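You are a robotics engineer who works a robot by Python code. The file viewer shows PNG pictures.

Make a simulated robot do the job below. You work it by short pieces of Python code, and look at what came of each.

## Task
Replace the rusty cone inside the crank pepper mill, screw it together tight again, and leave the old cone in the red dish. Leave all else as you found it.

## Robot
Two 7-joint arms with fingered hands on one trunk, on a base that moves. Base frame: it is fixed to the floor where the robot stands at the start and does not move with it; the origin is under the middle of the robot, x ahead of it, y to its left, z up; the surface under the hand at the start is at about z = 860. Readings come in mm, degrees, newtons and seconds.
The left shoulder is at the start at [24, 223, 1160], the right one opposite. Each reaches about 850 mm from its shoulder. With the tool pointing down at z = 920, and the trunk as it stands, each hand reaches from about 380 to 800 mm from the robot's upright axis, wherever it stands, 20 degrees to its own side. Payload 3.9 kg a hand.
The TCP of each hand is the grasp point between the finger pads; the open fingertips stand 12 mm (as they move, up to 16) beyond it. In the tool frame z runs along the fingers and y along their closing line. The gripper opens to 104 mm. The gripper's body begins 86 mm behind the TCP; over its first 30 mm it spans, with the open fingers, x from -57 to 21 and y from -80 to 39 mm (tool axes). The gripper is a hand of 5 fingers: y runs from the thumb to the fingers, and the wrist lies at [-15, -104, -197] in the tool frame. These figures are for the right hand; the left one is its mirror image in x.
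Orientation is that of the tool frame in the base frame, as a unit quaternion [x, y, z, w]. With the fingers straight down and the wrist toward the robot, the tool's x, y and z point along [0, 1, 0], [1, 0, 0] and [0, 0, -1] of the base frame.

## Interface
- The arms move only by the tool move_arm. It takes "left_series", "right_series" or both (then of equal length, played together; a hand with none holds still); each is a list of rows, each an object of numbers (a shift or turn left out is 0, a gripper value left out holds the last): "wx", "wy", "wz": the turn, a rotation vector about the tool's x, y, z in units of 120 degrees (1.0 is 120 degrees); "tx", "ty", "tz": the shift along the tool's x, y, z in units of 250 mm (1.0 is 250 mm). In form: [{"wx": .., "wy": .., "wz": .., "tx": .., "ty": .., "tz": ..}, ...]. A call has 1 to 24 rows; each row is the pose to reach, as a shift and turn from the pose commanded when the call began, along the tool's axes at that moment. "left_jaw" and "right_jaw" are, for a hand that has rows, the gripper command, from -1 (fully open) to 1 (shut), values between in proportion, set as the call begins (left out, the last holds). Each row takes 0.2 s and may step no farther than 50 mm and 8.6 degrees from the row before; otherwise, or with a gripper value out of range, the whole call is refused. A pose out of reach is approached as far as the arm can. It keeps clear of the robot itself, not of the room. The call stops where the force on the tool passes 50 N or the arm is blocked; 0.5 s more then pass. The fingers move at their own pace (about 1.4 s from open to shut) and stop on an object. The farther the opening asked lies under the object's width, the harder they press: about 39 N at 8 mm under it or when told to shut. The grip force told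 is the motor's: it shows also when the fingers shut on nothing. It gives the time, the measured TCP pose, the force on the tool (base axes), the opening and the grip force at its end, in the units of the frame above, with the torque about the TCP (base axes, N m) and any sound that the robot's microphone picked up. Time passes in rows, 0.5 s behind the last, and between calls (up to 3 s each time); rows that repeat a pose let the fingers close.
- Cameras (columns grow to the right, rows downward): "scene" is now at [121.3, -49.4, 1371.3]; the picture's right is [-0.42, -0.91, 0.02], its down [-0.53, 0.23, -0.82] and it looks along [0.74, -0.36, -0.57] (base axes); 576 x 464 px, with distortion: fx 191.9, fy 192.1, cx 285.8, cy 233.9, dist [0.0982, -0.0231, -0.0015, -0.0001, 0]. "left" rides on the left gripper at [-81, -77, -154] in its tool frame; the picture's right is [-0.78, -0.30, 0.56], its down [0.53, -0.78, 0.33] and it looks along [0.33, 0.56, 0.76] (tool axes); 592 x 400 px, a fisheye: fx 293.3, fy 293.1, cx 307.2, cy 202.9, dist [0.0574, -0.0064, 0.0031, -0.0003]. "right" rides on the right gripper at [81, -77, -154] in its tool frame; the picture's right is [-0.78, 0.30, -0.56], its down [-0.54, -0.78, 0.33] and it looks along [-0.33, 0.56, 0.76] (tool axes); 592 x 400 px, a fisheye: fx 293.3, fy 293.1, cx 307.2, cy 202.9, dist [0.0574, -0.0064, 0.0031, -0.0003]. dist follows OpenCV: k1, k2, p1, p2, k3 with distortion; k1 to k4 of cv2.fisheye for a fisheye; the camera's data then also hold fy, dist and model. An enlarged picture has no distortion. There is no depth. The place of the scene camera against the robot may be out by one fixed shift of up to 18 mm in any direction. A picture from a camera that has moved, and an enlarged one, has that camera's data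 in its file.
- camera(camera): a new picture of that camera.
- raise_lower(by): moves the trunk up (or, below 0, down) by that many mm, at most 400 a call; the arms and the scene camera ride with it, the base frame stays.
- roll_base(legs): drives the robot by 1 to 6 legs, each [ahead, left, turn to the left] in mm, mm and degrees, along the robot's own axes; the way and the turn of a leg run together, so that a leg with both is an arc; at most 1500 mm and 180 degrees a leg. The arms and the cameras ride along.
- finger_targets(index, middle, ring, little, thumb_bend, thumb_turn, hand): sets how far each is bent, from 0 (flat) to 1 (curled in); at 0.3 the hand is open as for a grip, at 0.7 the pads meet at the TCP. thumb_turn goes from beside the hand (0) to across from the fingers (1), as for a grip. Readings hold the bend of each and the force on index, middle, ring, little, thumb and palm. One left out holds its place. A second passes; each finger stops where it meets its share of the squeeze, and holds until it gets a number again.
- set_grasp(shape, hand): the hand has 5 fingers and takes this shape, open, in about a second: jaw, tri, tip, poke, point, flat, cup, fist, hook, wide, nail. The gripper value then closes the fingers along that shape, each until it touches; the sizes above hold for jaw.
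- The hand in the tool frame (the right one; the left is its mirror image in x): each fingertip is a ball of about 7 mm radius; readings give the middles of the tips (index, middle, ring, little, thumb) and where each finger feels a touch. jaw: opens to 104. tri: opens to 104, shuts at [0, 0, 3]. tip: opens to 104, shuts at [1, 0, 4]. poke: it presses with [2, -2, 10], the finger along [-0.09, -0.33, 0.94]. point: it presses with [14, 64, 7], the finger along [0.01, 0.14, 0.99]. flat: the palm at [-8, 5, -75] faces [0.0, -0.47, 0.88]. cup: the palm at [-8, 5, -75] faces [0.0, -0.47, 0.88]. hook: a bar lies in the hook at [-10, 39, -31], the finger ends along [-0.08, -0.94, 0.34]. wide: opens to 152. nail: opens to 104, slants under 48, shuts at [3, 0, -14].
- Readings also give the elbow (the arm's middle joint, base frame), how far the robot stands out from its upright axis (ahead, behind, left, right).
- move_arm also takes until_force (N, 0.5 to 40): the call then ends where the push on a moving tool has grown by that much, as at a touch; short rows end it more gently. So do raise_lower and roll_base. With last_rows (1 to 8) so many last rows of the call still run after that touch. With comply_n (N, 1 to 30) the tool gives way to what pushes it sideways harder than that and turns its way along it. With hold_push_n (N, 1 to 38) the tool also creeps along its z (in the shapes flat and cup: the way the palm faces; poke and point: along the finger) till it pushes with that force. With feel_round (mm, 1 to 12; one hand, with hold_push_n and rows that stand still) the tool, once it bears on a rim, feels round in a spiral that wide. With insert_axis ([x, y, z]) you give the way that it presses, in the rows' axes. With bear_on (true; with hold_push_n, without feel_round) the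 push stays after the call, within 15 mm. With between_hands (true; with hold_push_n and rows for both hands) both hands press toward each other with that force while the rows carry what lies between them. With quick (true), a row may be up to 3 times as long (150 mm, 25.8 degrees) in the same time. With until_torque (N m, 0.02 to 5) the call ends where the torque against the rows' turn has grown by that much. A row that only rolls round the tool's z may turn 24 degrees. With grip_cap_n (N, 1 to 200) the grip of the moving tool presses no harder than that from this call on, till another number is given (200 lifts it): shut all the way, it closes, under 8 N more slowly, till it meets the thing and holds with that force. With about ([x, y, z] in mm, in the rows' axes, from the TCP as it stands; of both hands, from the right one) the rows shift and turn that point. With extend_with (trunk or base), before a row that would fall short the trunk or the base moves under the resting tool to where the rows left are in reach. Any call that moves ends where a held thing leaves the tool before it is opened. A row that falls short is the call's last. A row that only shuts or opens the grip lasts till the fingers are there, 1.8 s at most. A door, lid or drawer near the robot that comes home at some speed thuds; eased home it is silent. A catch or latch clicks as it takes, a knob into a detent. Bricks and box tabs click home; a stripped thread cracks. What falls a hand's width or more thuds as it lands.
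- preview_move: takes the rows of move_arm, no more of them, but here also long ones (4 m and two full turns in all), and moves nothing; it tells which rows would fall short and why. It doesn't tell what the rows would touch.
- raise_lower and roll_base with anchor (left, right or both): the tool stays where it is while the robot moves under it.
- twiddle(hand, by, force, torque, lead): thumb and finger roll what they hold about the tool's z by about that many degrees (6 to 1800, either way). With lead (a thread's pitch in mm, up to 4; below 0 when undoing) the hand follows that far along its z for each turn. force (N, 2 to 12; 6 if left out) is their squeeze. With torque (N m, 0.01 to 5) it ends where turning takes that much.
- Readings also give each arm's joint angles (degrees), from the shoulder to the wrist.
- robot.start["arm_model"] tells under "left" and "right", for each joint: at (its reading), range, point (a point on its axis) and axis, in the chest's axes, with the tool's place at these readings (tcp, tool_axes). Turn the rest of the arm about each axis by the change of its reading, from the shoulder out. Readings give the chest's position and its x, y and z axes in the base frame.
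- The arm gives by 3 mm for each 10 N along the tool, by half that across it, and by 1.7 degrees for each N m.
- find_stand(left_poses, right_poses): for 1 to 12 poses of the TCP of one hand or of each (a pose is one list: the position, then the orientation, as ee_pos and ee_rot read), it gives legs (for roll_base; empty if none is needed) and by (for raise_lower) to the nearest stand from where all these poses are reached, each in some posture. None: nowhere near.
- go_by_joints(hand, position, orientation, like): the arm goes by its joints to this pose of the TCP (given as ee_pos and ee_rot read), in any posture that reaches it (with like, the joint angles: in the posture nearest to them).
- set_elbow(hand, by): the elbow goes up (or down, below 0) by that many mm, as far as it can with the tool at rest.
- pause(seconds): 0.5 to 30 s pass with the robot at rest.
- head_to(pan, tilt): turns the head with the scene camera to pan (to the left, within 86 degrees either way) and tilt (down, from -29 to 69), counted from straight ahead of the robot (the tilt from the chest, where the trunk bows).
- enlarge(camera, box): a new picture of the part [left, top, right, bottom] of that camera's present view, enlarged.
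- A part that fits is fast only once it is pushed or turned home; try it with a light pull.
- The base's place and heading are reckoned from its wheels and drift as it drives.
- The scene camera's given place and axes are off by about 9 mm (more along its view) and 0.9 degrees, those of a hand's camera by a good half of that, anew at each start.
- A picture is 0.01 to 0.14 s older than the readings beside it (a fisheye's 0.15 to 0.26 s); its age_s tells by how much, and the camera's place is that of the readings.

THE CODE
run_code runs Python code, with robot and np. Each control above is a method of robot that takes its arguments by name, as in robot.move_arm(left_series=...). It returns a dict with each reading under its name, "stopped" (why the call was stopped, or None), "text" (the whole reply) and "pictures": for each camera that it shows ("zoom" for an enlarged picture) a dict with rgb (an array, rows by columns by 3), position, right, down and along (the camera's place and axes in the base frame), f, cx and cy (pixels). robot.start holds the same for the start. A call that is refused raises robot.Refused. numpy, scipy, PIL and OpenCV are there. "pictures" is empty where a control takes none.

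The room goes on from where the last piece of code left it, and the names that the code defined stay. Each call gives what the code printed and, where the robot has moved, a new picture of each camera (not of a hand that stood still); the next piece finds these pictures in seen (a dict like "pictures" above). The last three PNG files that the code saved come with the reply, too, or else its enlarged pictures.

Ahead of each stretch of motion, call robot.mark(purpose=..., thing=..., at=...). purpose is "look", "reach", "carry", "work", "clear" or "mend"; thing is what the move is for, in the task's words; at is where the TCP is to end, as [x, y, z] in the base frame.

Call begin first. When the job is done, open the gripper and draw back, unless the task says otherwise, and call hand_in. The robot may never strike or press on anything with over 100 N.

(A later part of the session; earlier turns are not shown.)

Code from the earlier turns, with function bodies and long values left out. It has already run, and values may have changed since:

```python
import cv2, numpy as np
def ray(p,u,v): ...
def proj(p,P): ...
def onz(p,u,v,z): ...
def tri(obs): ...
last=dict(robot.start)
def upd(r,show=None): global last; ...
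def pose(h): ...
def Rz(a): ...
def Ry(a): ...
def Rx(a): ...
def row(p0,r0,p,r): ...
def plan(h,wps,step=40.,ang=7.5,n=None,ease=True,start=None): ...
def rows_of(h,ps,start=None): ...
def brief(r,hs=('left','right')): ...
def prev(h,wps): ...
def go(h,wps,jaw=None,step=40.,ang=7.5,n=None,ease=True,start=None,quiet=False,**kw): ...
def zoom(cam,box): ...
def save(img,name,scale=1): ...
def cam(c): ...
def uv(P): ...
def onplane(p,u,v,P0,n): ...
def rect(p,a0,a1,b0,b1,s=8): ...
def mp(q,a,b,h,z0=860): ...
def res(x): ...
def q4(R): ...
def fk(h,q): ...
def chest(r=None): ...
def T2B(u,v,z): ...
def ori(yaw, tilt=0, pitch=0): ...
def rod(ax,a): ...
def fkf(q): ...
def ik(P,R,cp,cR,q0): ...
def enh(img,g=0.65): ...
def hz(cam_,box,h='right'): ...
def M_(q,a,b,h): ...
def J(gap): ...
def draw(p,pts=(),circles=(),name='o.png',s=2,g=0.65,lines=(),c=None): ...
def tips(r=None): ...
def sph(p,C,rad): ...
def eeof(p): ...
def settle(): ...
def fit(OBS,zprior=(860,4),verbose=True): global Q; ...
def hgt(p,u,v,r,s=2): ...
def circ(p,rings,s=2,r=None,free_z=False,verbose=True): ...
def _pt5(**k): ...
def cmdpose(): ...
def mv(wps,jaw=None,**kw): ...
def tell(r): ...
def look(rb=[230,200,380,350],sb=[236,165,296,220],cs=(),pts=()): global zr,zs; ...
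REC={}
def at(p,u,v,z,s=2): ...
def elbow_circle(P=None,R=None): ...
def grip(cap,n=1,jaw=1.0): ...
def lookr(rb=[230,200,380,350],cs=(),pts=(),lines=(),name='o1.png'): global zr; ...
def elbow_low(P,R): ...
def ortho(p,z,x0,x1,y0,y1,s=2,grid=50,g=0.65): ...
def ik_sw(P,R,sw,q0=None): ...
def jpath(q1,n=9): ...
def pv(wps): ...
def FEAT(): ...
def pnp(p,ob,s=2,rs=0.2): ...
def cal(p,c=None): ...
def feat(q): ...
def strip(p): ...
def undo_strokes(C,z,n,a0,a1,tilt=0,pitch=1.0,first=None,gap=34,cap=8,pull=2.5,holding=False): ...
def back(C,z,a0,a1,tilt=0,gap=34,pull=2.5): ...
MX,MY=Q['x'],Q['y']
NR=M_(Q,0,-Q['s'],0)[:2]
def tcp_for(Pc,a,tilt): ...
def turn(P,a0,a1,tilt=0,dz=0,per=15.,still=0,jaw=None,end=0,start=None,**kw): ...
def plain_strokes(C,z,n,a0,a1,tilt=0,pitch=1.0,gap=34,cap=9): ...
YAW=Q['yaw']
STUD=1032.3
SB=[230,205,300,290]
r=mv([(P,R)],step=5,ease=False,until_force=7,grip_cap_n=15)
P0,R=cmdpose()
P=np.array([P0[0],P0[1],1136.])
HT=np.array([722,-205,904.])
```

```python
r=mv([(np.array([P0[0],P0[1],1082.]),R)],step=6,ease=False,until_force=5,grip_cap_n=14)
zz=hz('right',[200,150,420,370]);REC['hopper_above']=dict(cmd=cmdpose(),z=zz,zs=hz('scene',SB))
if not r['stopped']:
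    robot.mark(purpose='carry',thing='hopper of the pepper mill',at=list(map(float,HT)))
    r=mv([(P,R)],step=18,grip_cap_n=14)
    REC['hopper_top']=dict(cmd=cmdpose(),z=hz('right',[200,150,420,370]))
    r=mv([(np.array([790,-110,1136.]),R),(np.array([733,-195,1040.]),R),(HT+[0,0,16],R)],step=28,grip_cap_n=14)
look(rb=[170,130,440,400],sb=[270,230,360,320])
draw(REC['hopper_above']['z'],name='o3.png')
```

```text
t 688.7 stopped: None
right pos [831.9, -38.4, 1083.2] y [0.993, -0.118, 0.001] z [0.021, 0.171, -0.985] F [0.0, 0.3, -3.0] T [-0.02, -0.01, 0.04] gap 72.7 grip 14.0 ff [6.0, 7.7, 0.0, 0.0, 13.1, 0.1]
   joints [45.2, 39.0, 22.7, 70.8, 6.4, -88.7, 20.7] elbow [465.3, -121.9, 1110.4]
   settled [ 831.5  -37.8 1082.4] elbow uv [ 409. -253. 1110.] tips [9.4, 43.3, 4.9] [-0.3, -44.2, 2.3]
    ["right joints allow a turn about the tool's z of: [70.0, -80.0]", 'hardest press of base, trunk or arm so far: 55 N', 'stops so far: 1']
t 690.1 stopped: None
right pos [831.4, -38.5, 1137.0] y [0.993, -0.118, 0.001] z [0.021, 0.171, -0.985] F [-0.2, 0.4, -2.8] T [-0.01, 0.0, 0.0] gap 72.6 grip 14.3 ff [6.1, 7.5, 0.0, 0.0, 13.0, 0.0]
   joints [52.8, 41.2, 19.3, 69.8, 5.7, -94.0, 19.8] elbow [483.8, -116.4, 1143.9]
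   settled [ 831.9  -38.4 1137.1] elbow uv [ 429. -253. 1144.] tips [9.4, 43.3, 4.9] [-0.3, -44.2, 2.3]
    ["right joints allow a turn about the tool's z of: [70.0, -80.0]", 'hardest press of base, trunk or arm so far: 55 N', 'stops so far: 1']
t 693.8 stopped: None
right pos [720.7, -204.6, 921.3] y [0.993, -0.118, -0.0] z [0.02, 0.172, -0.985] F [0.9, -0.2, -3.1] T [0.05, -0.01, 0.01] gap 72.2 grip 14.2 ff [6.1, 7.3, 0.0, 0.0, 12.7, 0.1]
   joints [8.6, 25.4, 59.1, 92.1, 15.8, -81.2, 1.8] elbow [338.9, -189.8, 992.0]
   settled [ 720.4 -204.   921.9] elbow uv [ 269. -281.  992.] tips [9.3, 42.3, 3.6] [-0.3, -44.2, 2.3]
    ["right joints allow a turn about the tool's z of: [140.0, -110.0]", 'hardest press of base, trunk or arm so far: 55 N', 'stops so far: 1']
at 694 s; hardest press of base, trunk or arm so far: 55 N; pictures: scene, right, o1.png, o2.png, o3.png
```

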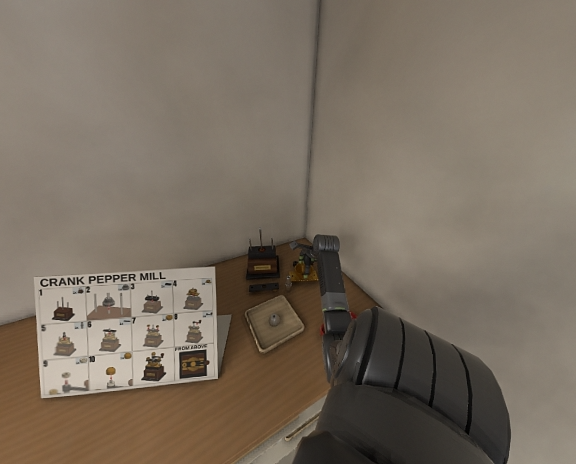

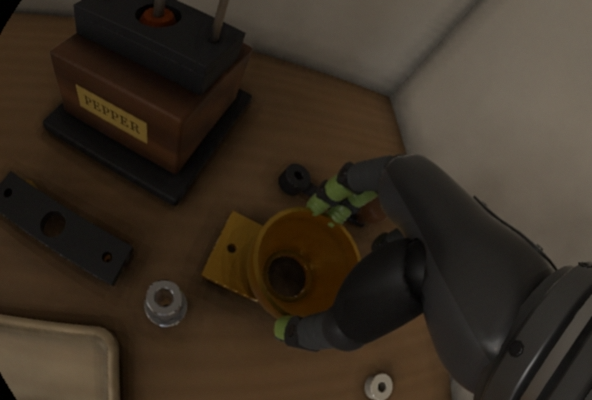

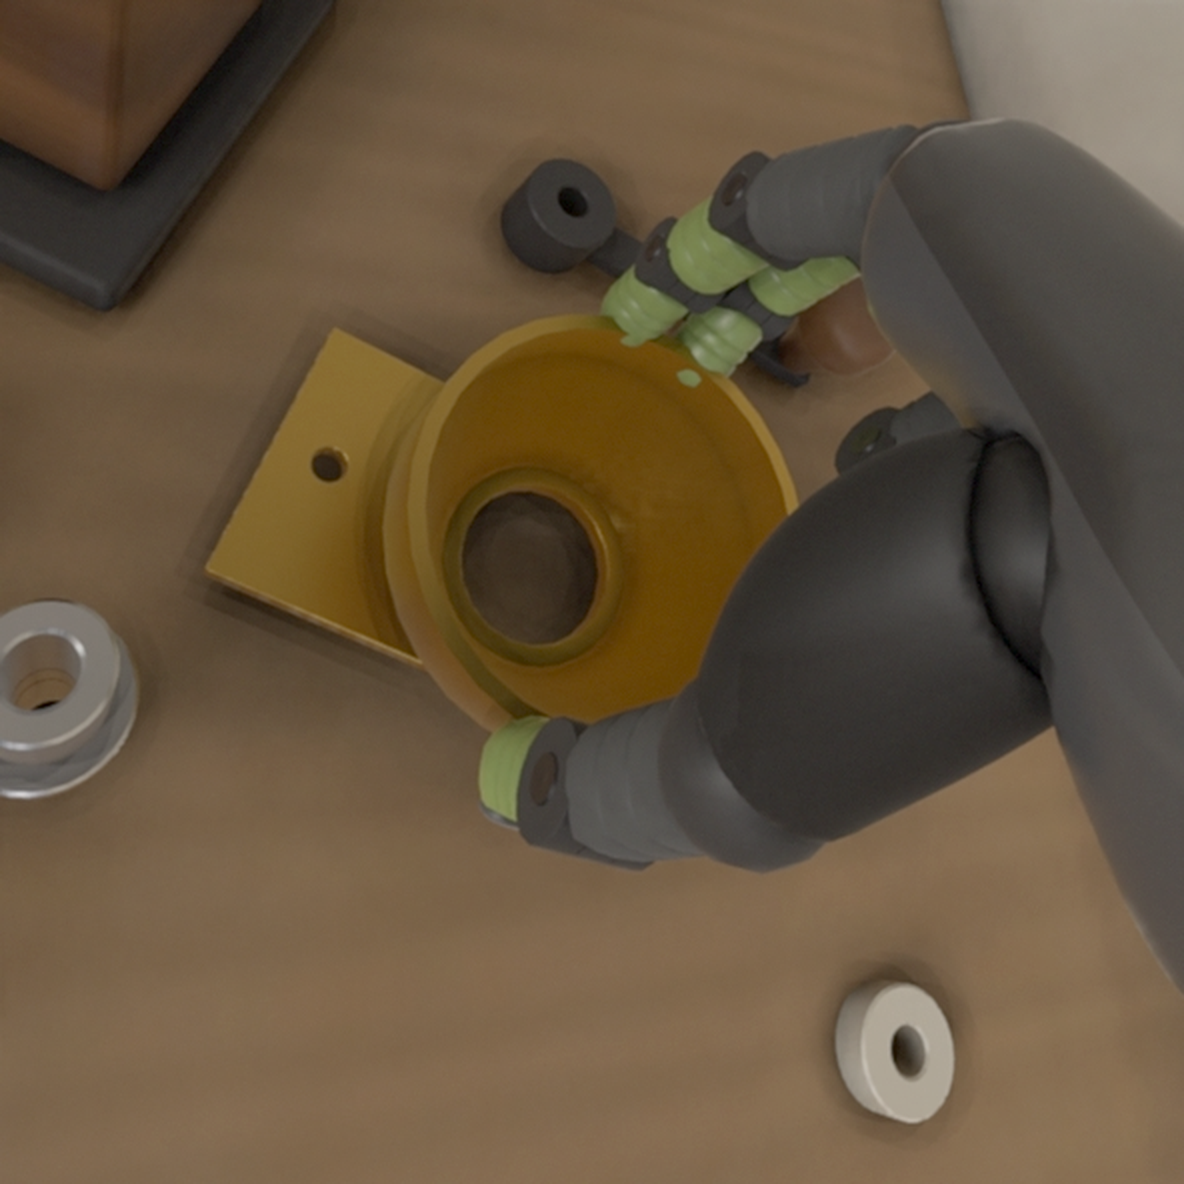

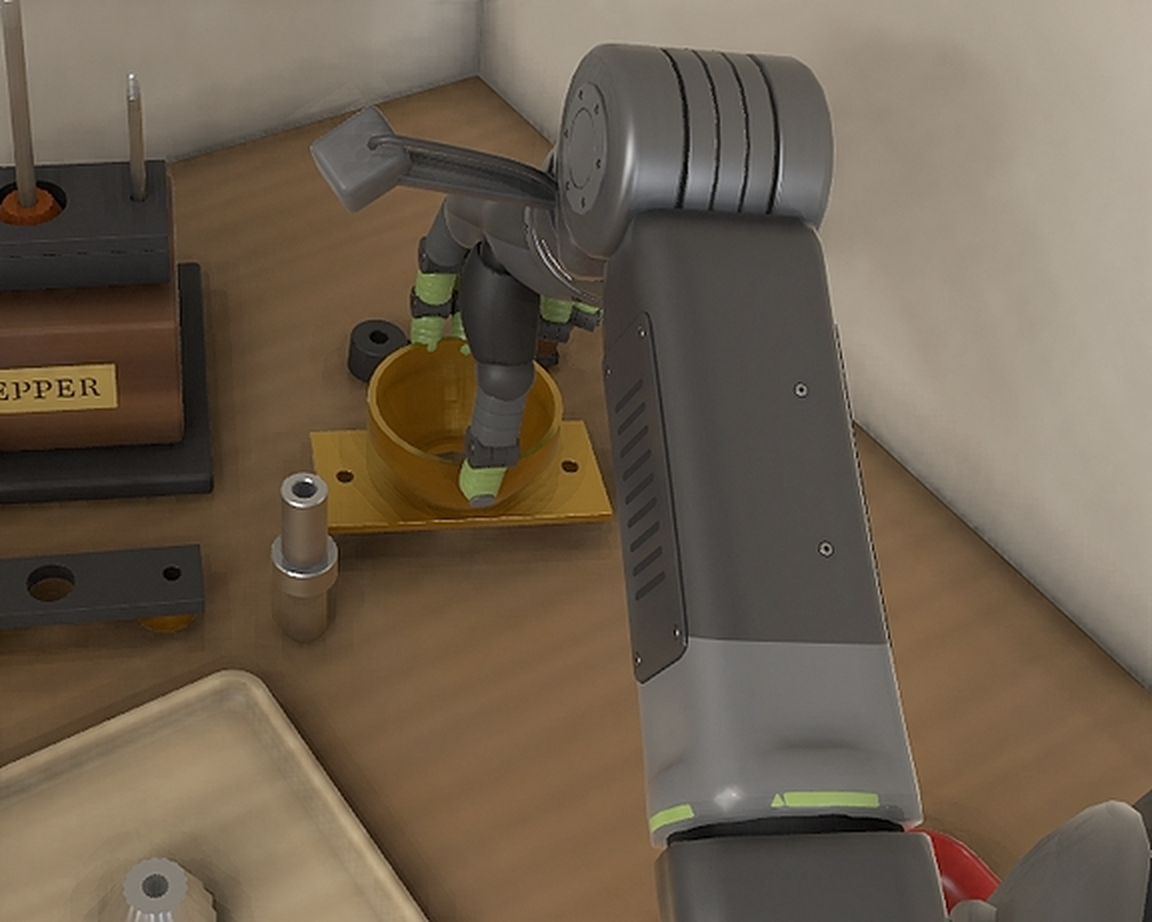

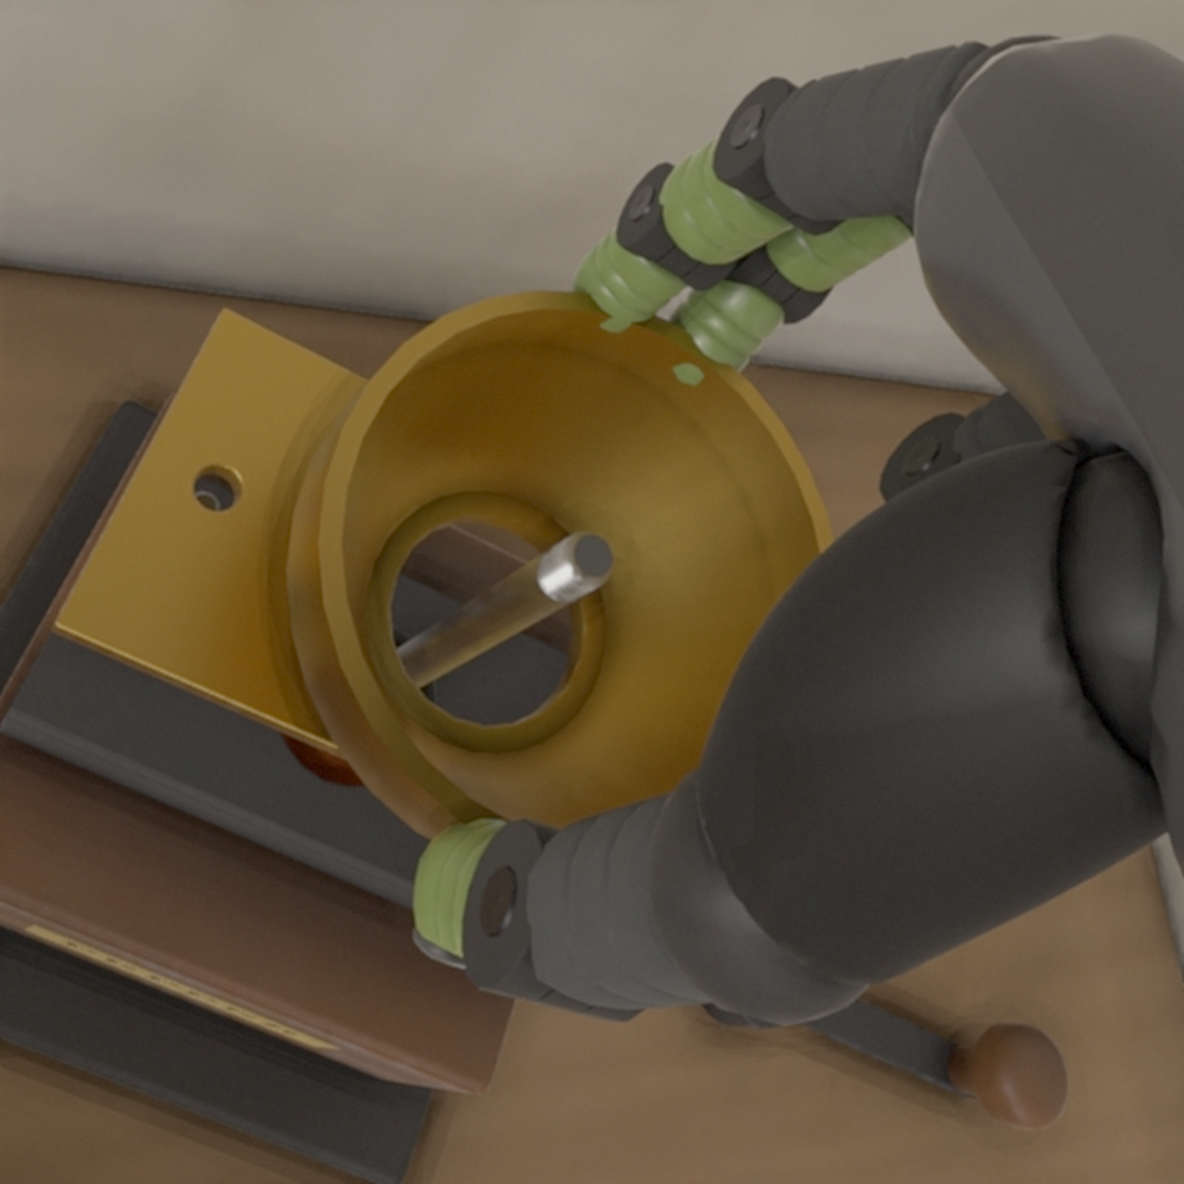

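```python
REC['hopper_hover']=dict(cmd=cmdpose(),z=zr)
r=mv([(HT+[0,0,-3],R)],step=4,ease=False,until_force=3.0,grip_cap_n=14)
lookr([200,150,420,370]);REC['hopper_tab']=dict(cmd=cmdpose(),z=zr)
print(cmdpose()[0])
```

```text
t 695.5 stopped: stopped in row 5 (right hand): the force on the tool changed by as much as was asked; the commanded pose now lies on the row's line, as far along as the tool got
right pos [721.2, -204.5, 905.8] y [0.993, -0.118, 0.001] z [0.021, 0.171, -0.985] F [-0.1, -0.9, -2.5] T [-0.01, -0.03, 0.05] gap 71.7 grip 14.3 ff [6.6, 7.6, 0.0, 0.0, 13.0, 0.0]
   joints [8.2, 24.6, 59.1, 90.2, 15.8, -78.4, 1.2] elbow [334.2, -190.3, 987.7]
   settled [ 721.6 -204.1  906. ] elbow uv [ 264. -280.  988.] tips [9.3, 42.3, 3.6] [-0.3, -44.2, 2.3]
    ["right joints allow a turn about the tool's z of: [140.0, -100.0]", 'hardest press of base, trunk or arm so far: 55 N', 'stops so far: 1', "stopped in row 5 (right hand): the force on the tool changed by as much as was asked; the commanded pose now lies on the row's line, as far along as the tool got"]
[ 722. -205.  904.]
at 696 s; hardest press of base, trunk or arm so far: 55 N; pictures: scene, right, o1.png
```

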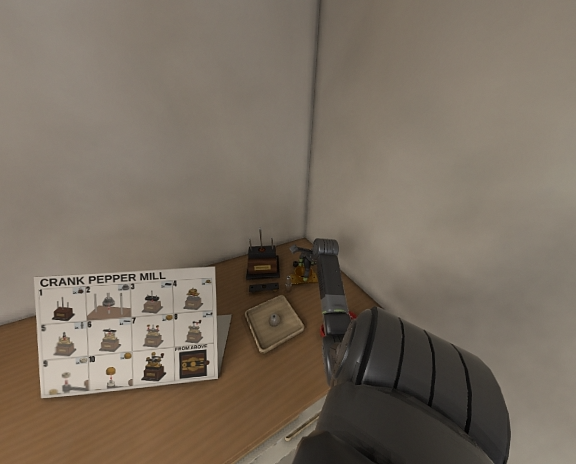

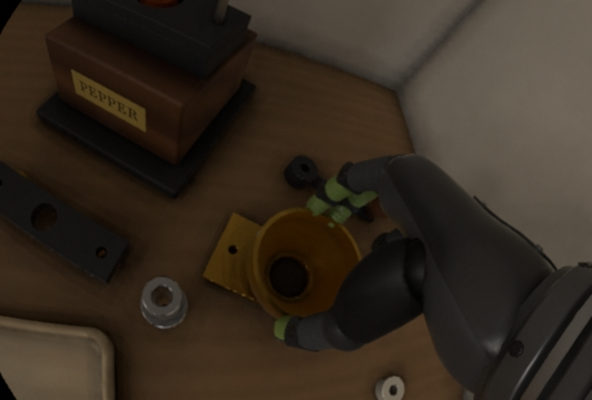

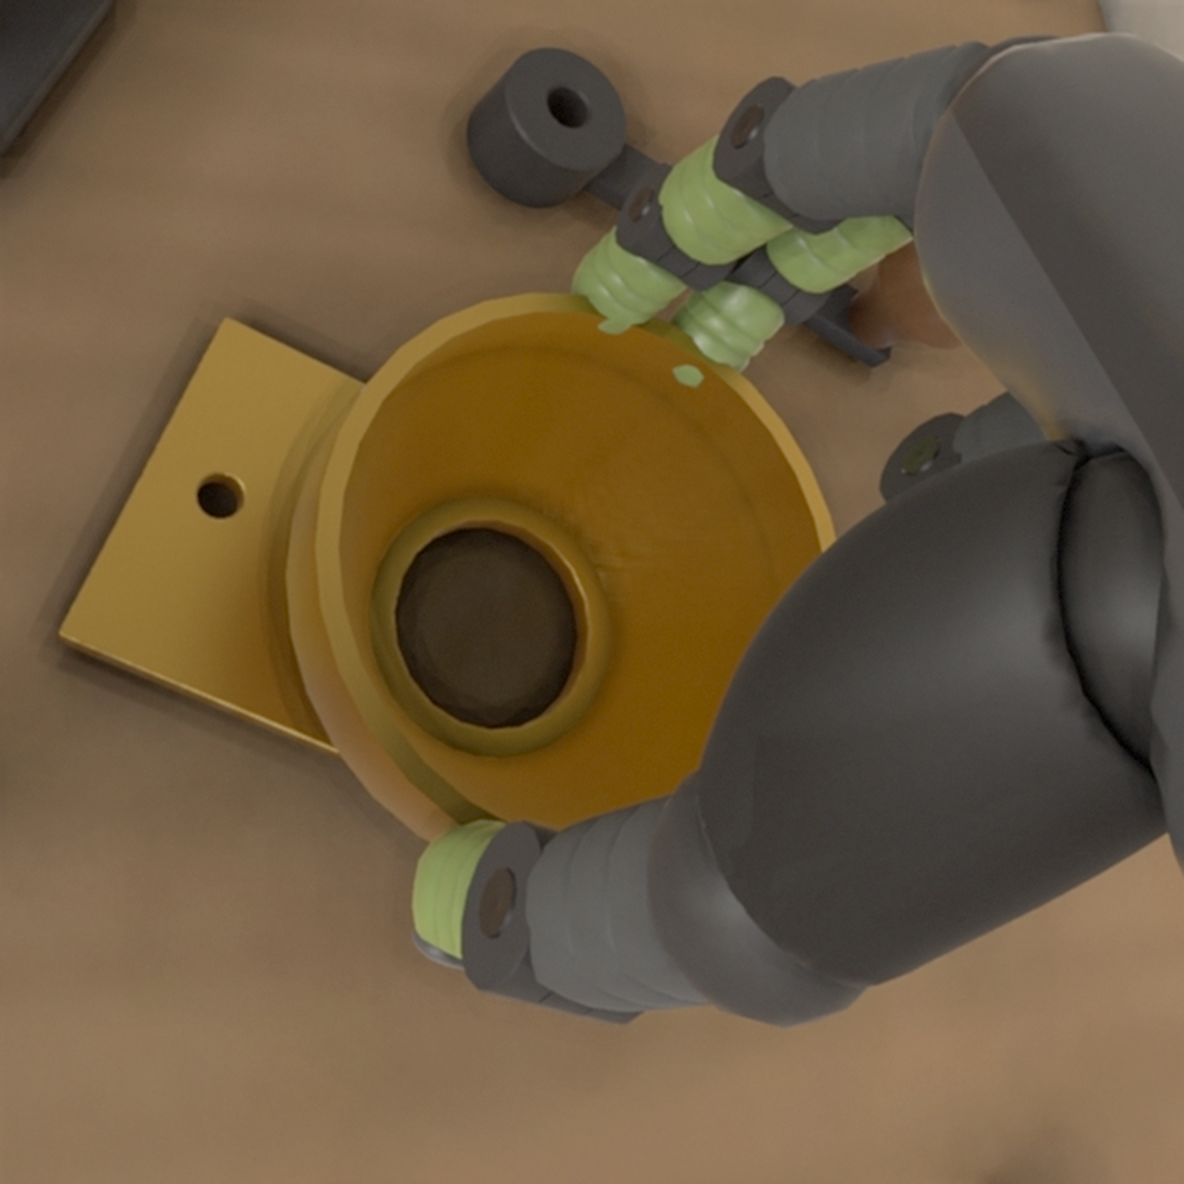

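```python
def toolray(p,u,v,s=2):
    q=cal(p);P,R=eeof(p)
    a=onz(q,(u+.5)/s-.5,(v+.5)/s-.5,q['position'][2]-100)
    d=a-q['position'];d/=np.linalg.norm(d)
    if d@q['along']<0:d=-d
    return R.inv().apply(q['position']-P),R.inv().apply(d)
def onx(p,u,v,x):
    o,d=toolray(p,u,v);return o+d*(x-o[0])/d[0]
p=zr
for nm,(u,v),x in [('thumb tip',(455,890),0),('IP',(497,902),8),('MCP',(760,890),0),('meta mid',(930,720),0),('CMC',(1150,620),0),
   ('o1',(700,770),0),('o2',(730,640),0),('o3',(800,550),0),('o4',(900,485),0),('o5',(1000,450),0),('o6',(1080,445),0),('lo1',(860,980),0),('lo2',(1160,835),0),
   ('idx tip',(610,280),9),('DIP',(642,205),16),('PIP',(747,127),17),('idx base up',(960,50),9),('idx base lo',(910,215),9),
   ('palm e1',(915,230),20),('palm e2',(950,330),20),('palm e3',(1010,400),20),('palm e4',(1080,450),20),('palm top',(1100,35),15)]:
    print(nm,np.round(onx(p,u,v,x),1))
print(last['right_fingertips']);print({k:v for k,v in last.items() if 'bend' in k or 'finger' in k})
```

```text
thumb tip [  0.  -45.3   7.1]
IP [  8.  -49.5 -18.2]
MCP [  0.  -45.  -50.5]
meta mid [  0.  -30.2 -68.4]
CMC [  0.  -24.  -90.3]
o1 [  0.  -32.8 -36.8]
o2 [  0.  -17.9 -36.3]
o3 [  0.   -8.4 -44.9]
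o4 [  0.   -3.6 -58.9]
o5 [  0.   -2.9 -72. ]
o6 [  0.   -5.1 -81.6]
lo1 [  0.  -52.1 -65.2]
lo2 [  0.  -41.  -92.3]
idx tip [ 9.  45.7  6.2]
DIP [ 16.   48.3 -10.2]
PIP [ 17.   49.3 -35.1]
idx base up [  9.   51.2 -65.1]
idx base lo [  9.   25.8 -62.4]
palm e1 [ 20.    8.7 -77.1]
palm e2 [ 20.   -6.  -84.2]
palm e3 [ 20.  -15.7 -92. ]
palm e4 [ 20.  -22.2 -99.1]
palm top [ 15.   30.1 -91.9]
[[9.3, 42.3, 3.6], [-9.1, 42.6, 4.2], [-25.0, -4.6, -65.2], [-37.2, -4.4, -71.0], [-0.3, -44.2, 2.3]]
{'left_finger_gap': 103.7, 'left_bend': [0.3, 0.3, 0.3, 0.3, 0.3, 0.97], 'left_finger forces': [0.1, 0.0, 0.0, 0.0, 0.0, 0.0], 'left_fingertips': [[-7.0, 57.3, 3.0], [11.2, 58.1, 3.5], [27.0, 60.4, -0.9], [43.6, 57.1, -19.8], [0.5, -59.4, 1.8]], 'right_finger_gap': 71.7, 'right_bend': [0.43, 0.42, 1.0, 1.0, 0.42, 0.99], 'right_finger forces': [6.6, 7.6, 0.0, 0.0, 13.0, 0.0], 'right_fingertips': [[9.3, 42.3, 3.6], [-9.1, 42.6, 4.2], [-25.0, -4.6, -65.2], [-37.2, -4.4, -71.0], [-0.3, -44.2, 2.3]], 'fingers rolled': -240.0}
at 696 s; hardest press of base, trunk or arm so far: 55 N; pictures: none, as the robot has not moved
```

```python
p=REC['hopper_top']['z'];p2=REC['hopper_above']['z']
print([np.round(at(p2,u,v,861),0) for u,v in [(0,266),(400,320),(970,385)]])
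a_=np.array([np.cos(np.radians(YAW)),np.sin(np.radians(YAW)),0]);b_=np.array([-a_[1],a_[0],0])
AX=np.array([MX,MY,0.])
def blockpose(H,th,delta,ys,pitch=0):
    R=ori(YAW,th,pitch)
    # pinch centre (tool point (0,ys,3.5)) lies delta to the right of the axis
    c=AX-b_*delta;d=R.apply([0,ys,3.5]);P=np.array([c[0]-d[0],c[1]-d[1],H]);return P,R
for H,th,delta,ys in [(964,21,0,-14),(964,19,3,-14),(963,19,3,-18),(964,18,5,-12),(962,20,2,-20)]:
    P,R=blockpose(H,th,delta,ys);T=lambda X:R.inv().apply(np.array(X)-P)
    s=T([*NR[:2],STUD]);r0=T([MX,MY,1000]);r1=T([MX,MY,1082])
    n=np.array([0,-.47,.88]);cl=(s-[-8,5,-75])@n-3*0.6
    t=(-(r0-[-8,5,-75])@n)/((r1-r0)@n);X=r0+t*(r1-r0)
    print((H,th,delta,ys),'stud',np.round(s,1),'clear',round(cl,1),'rod at palm plane',np.round(X,1),'tips z',np.round([(P+R.apply(t_))[2] for t_ in ([9,ys+35,4],[-9,ys+35,4],[0,ys-35,2.5],[-28,60,0])],1),'ring xy',np.round(P+R.apply([-28,60,0])),elbow_low(P,R)[3:5])
    pv([(P+[0,0,140],R),(P,R)])
```

```text
[array([945.,  75., 861.]), array([977., -43., 861.]), array([1045., -268.,  861.])]
(964, 21, 0, -14) stud [-19.1 -14.  -80.5] clear 2.3 rod at palm plane [ 34.  -14.  -85.1] tips z [963.5 957.  961.7 954. ] ring xy [902. -74. 954.] (array([ 438.3, -121.7, 1067.3]), array([ 384., -245., 1067.]))
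every row is in reach
(964, 19, 3, -14) stud [-19.2 -14.  -78.8] clear 3.8 rod at palm plane [ 33.7 -14.  -85.1] tips z [963.1 957.3 961.6 954.9] ring xy [901. -77. 955.] (array([ 439.2, -120.1, 1068.4]), array([ 385., -243., 1068.]))
every row is in reach
(963, 19, 3, -18) stud [-18.9 -18.  -79.8] clear 4.8 rod at palm plane [ 34.4 -18.  -87.3] tips z [962.1 956.3 960.6 953.9] ring xy [905. -78. 954.] (array([ 442. , -120.3, 1072. ]), array([ 388., -244., 1072.]))
every row is in reach
(964, 18, 5, -12) stud [-18.7 -12.  -77.9] clear 3.6 rod at palm plane [ 33.7 -12.  -84.1] tips z [963.  957.4 961.6 955.3] ring xy [899. -79. 955.] (array([ 438.1, -119.4, 1067.1]), array([ 384., -242., 1067.]))
every row is in reach
(962, 20, 2, -20) stud [-18.  -20.  -81.4] clear 4.3 rod at palm plane [ 35.6 -20.  -88.4] tips z [961.3 955.2 959.7 952.4] ring xy [907. -77. 952.] (array([ 442.9, -121.4, 1073. ]), array([ 388., -246., 1073.]))
every row is in reach
at 696 s; hardest press of base, trunk or arm so far: 55 N; pictures: scene
```

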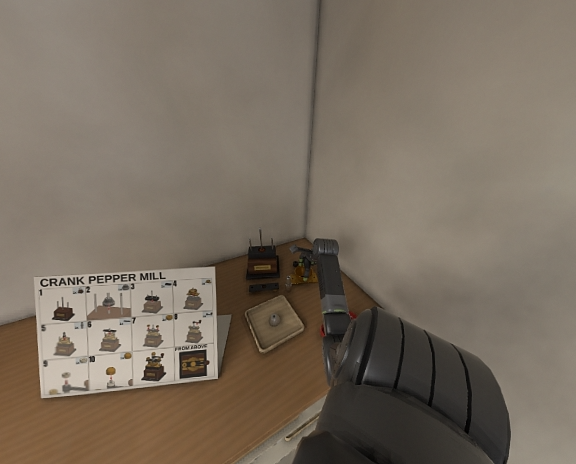

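```python
P0,R=cmdpose()
robot.mark(purpose='clear',thing='hopper of the pepper mill',at=[722.,-205.,960.])
r=mv([(P0+[0,0,-0.8],R)],jaw=-1.0,n=3,ease=False,grip_cap_n=14)
lookr([200,150,420,370],name='o3.png');REC['hopper_open']=dict(cmd=cmdpose(),z=zr)
PB,RB=blockpose(963.5,19,2.5,-15);print(PB)
robot.mark(purpose='reach',thing='ring block of the pepper mill',at=list(map(float,PB)))
r=mv([(P0+[0,0,55],R),(np.array([770,-140,1075.]),ori(YAW,15)),(PB+[-15,-12,150],RB),(PB+[0,0,135],RB)],step=32)
r=tell(robot.finger_targets(hand='right',ring=0.3,little=0.3))
print(r['right_fingertips'],r['right_bend'])
look(rb=[200,150,420,370],sb=[225,185,305,290])
```

```text
t 697.8 stopped: None
right pos [721.1, -204.1, 903.5] y [0.993, -0.118, -0.0] z [0.02, 0.172, -0.985] F [0.1, 0.3, 0.3] T [-0.01, 0.0, 0.01] gap 102.4 grip 0.1 ff [0.0, 0.0, 0.0, 0.0, 0.0, 0.0]
   joints [8.1, 24.4, 59.1, 90.1, 15.8, -78.3, 1.2] elbow [333.2, -186.2, 984.8]
   settled [ 721.5 -204.   904.5] elbow uv [ 264. -275.  985.] tips [8.8, 58.4, 2.5] [-0.3, -60.2, 2.5]
    ["right joints allow a turn about the tool's z of: [140.0, -100.0]", 'hardest press of base, trunk or arm so far: 55 N', 'stops so far: 1']
[845.8 -43.3 963.5]
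t 700.7 stopped: None
right pos [845.4, -42.9, 1099.0] y [0.993, -0.119, -0.005] z [0.033, 0.32, -0.947] F [0.5, 0.1, -0.5] T [0.02, 0.0, -0.06] gap 102.4 grip 0.1 ff [0.0, 0.0, 0.1, 0.0, 0.1, 0.0]
   joints [47.7, 39.2, 28.7, 67.8, 9.9, -86.4, 18.8] elbow [472.8, -120.3, 1119.7]
   settled [ 844.5  -40.7 1098.4] elbow uv [ 417. -253. 1120.] tips [8.8, 58.4, 2.5] [-0.3, -60.2, 2.5]
    ["right joints allow a turn about the tool's z of: [70.0, -70.0]", 'hardest press of base, trunk or arm so far: 55 N', 'stops so far: 1']
t 702.0 stopped: None
right pos [845.8, -43.2, 1099.0] y [0.993, -0.12, -0.004] z [0.035, 0.321, -0.946] F [0.1, -0.5, 0.1] T [-0.02, 0.04, 0.0] gap 103.3 grip 0.1 ff [0.1, 0.1, 0.0, 0.0, 0.0, 0.0]
   joints [47.7, 39.2, 28.8, 67.8, 9.9, -86.3, 18.8] elbow [472.8, -120.3, 1119.7]
   settled [ 844.9  -41.  1098.5] tips [8.8, 58.4, 2.5] [-0.3, -60.2, 2.5]
    ['hardest press of base, trunk or arm so far: 55 N', 'stops so far: 1']
[[8.8, 58.4, 2.5], [-9.1, 59.2, 4.6], [-27.1, -3.4, -37.8], [-38.1, -5.9, -48.2], [-0.3, -60.2, 2.5]] [0.31, 0.3, 0.85, 0.87, 0.3, 0.97]
at 702 s; hardest press of base, trunk or arm so far: 55 N; pictures: scene, right, o3.png, o1.png, o2.png
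```

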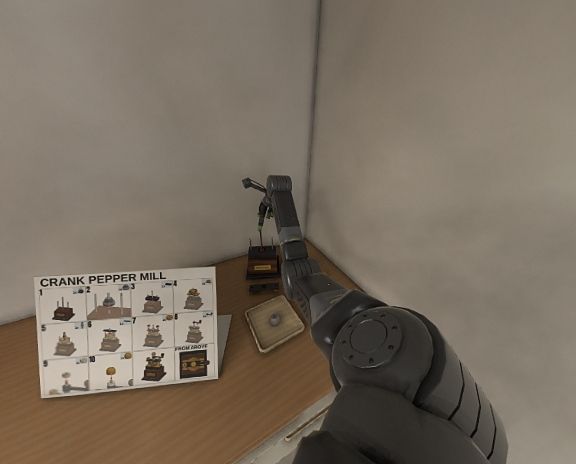

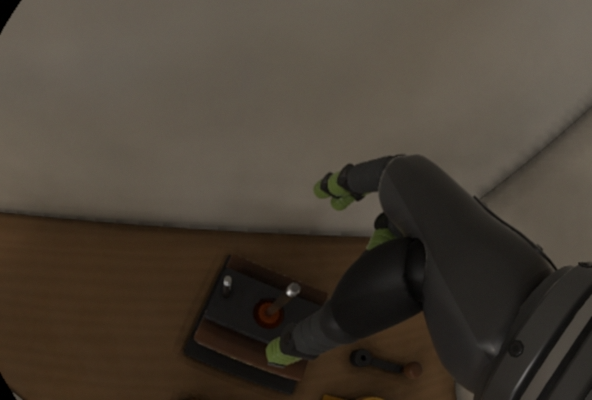

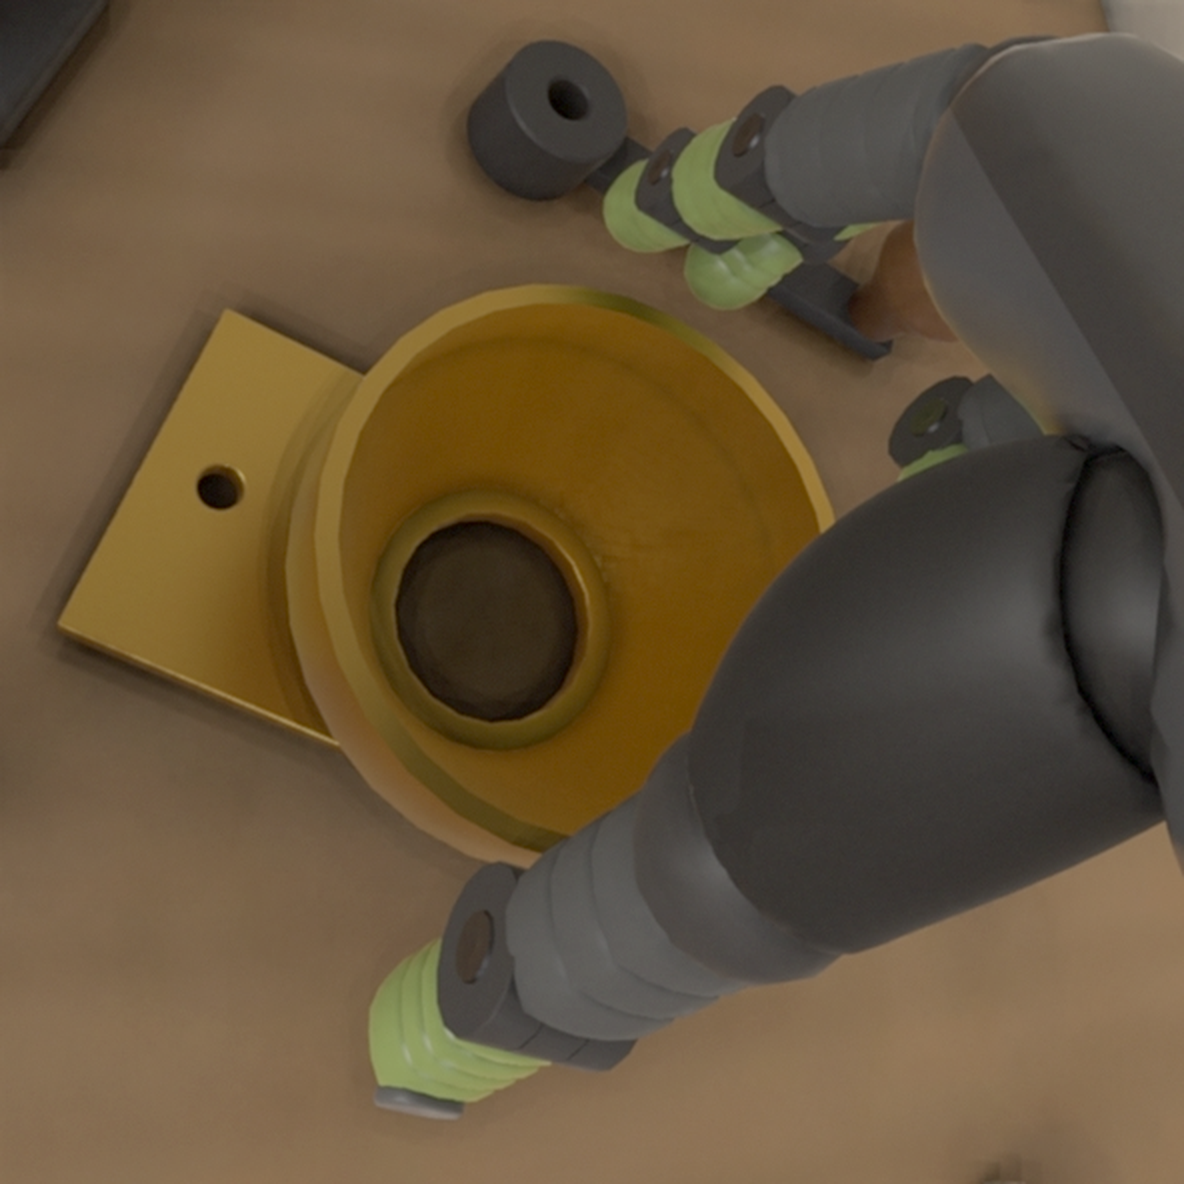

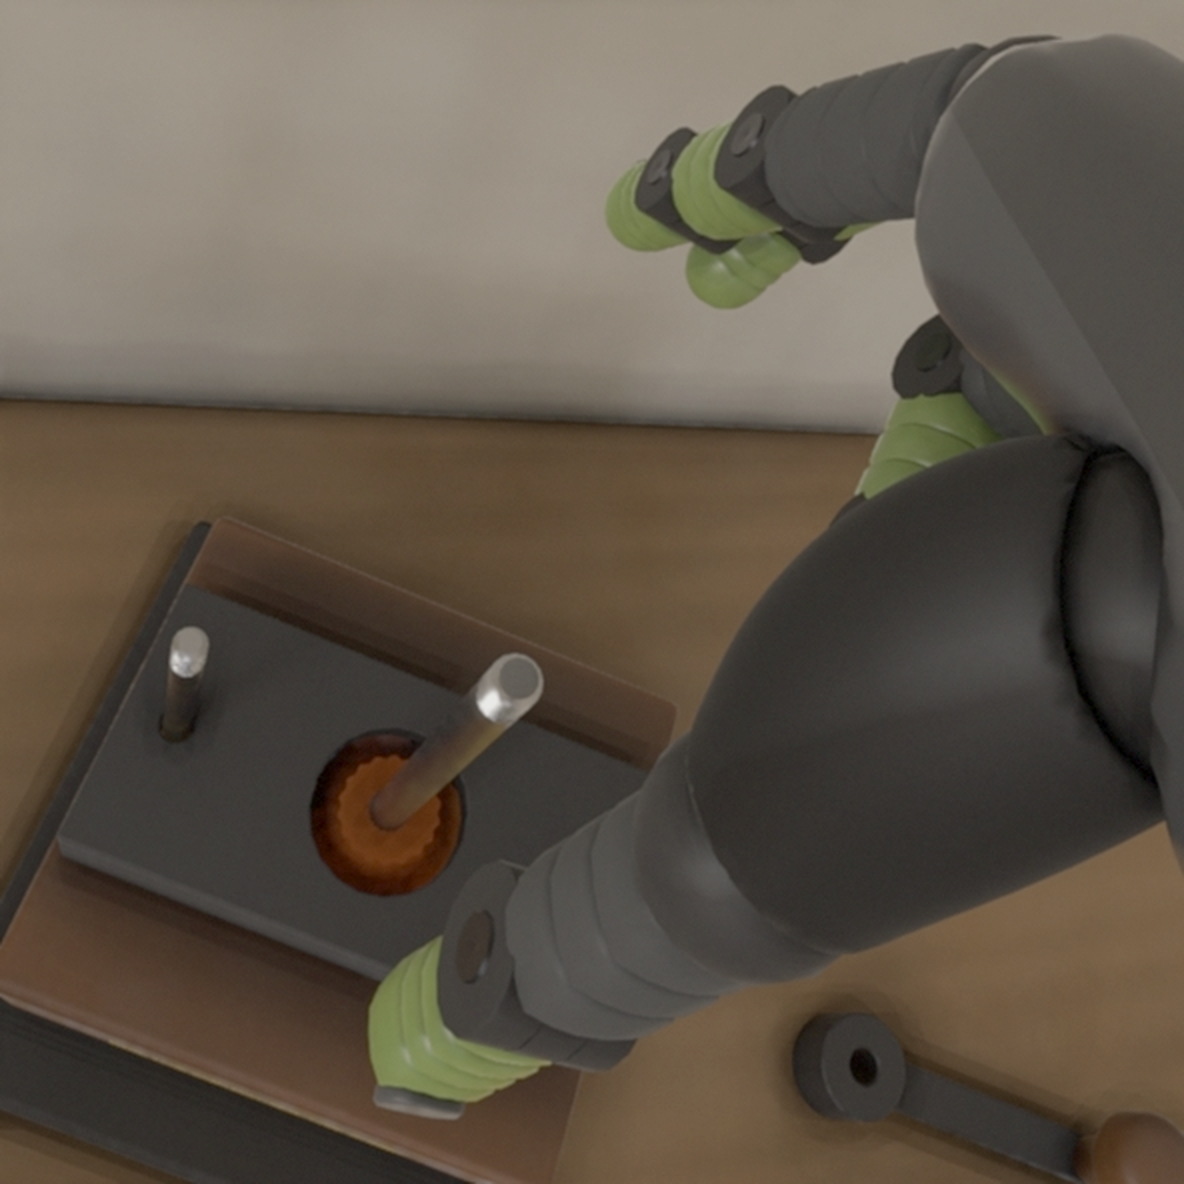

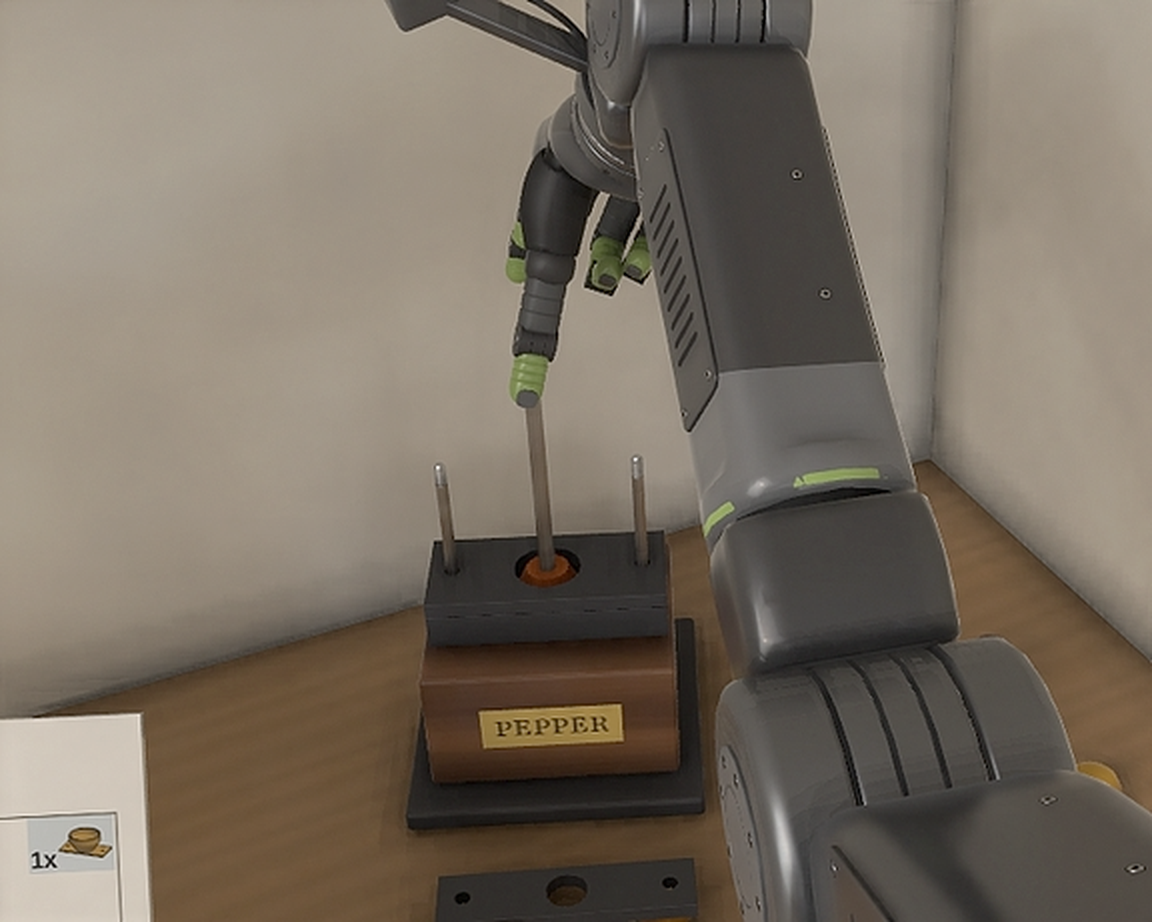

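```python
r=robot.camera(camera='right');print(r['text']);print({k:v for k,v in r.items() if k not in('pictures','text')})
look(rb=[200,150,420,370],sb=[225,185,305,290])
```

```text
taken
{'stopped': None, 'taken': ''}
at 702 s; hardest press of base, trunk or arm so far: 55 N; pictures: o1.png, o2.png
```

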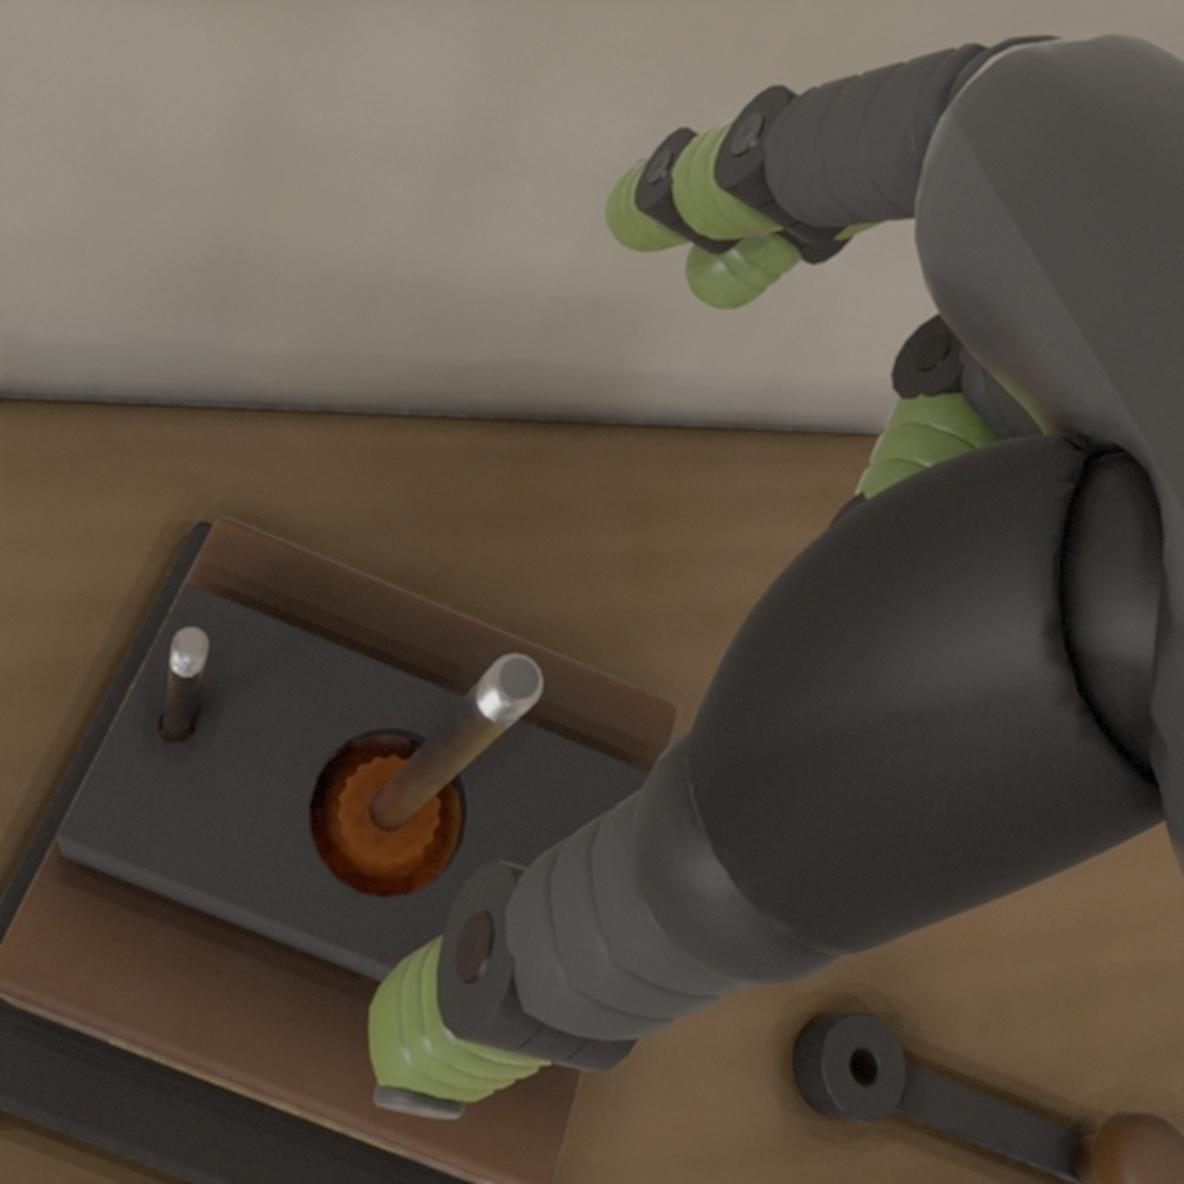

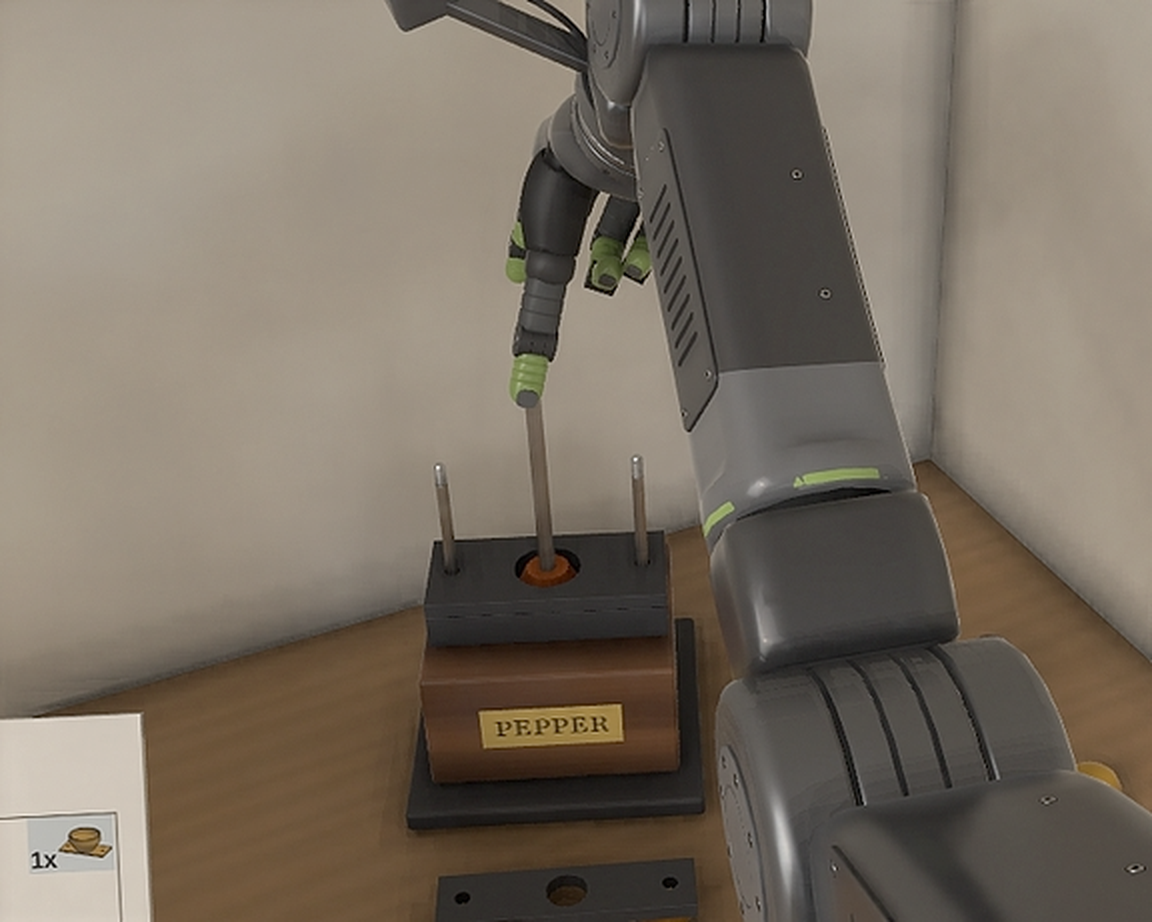

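```python
r=tell(robot.set_grasp(shape='jaw',hand='right'))
print(r['right_fingertips'],r['right_bend'])
if r['right_fingertips'][2][1]>50:
    r=mv([(PB+[0,0,28],RB)],step=16,until_force=3)
look(rb=[200,150,420,370],sb=[225,205,305,290])
```

```text
t 702.9 stopped: None
right pos [845.8, -43.2, 1099.0] y [0.993, -0.12, -0.004] z [0.035, 0.321, -0.946] F [0.0, 0.2, -0.1] T [0.01, -0.01, 0.01] gap 104.1 grip 0.1 ff [0.0, 0.0, 0.0, 0.1, 0.0, 0.0]
   joints [47.8, 39.2, 28.8, 67.7, 9.9, -86.3, 18.8] elbow [472.8, -120.3, 1119.7]
   settled [ 844.9  -41.  1098.4] tips [5.4, 59.2, 2.5] [-0.3, -60.2, 2.5]
    ['hardest press of base, trunk or arm so far: 55 N', 'stops so far: 1']
[[5.4, 59.2, 2.5], [-10.9, 58.7, 4.4], [-26.3, 51.7, 2.1], [-41.2, 50.1, -16.0], [-0.3, -60.2, 2.5]] [0.3, 0.3, 0.36, 0.38, 0.3, 0.97]
t 707.6 stopped: None
right pos [845.9, -44.7, 990.9] y [0.993, -0.12, -0.004] z [0.035, 0.321, -0.946] F [0.2, -0.2, 0.0] T [-0.02, -0.01, 0.01] gap 104.1 grip 0.1 ff [0.1, 0.0, 0.0, 0.0, 0.0, 0.1]
   joints [37.1, 34.9, 33.7, 64.2, 11.4, -73.3, 17.4] elbow [444.0, -127.6, 1073.6]
   settled [846.5 -43.8 991.2] elbow uv [ 387. -252. 1074.] tips [5.4, 59.2, 2.5] [-0.3, -60.2, 2.5]
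    ["right joints allow a turn about the tool's z of: [70.0, -60.0]", 'hardest press of base, trunk or arm so far: 55 N', 'stops so far: 1']
at 708 s; hardest press of base, trunk or arm so far: 55 N; pictures: scene, right, o1.png, o2.png
```

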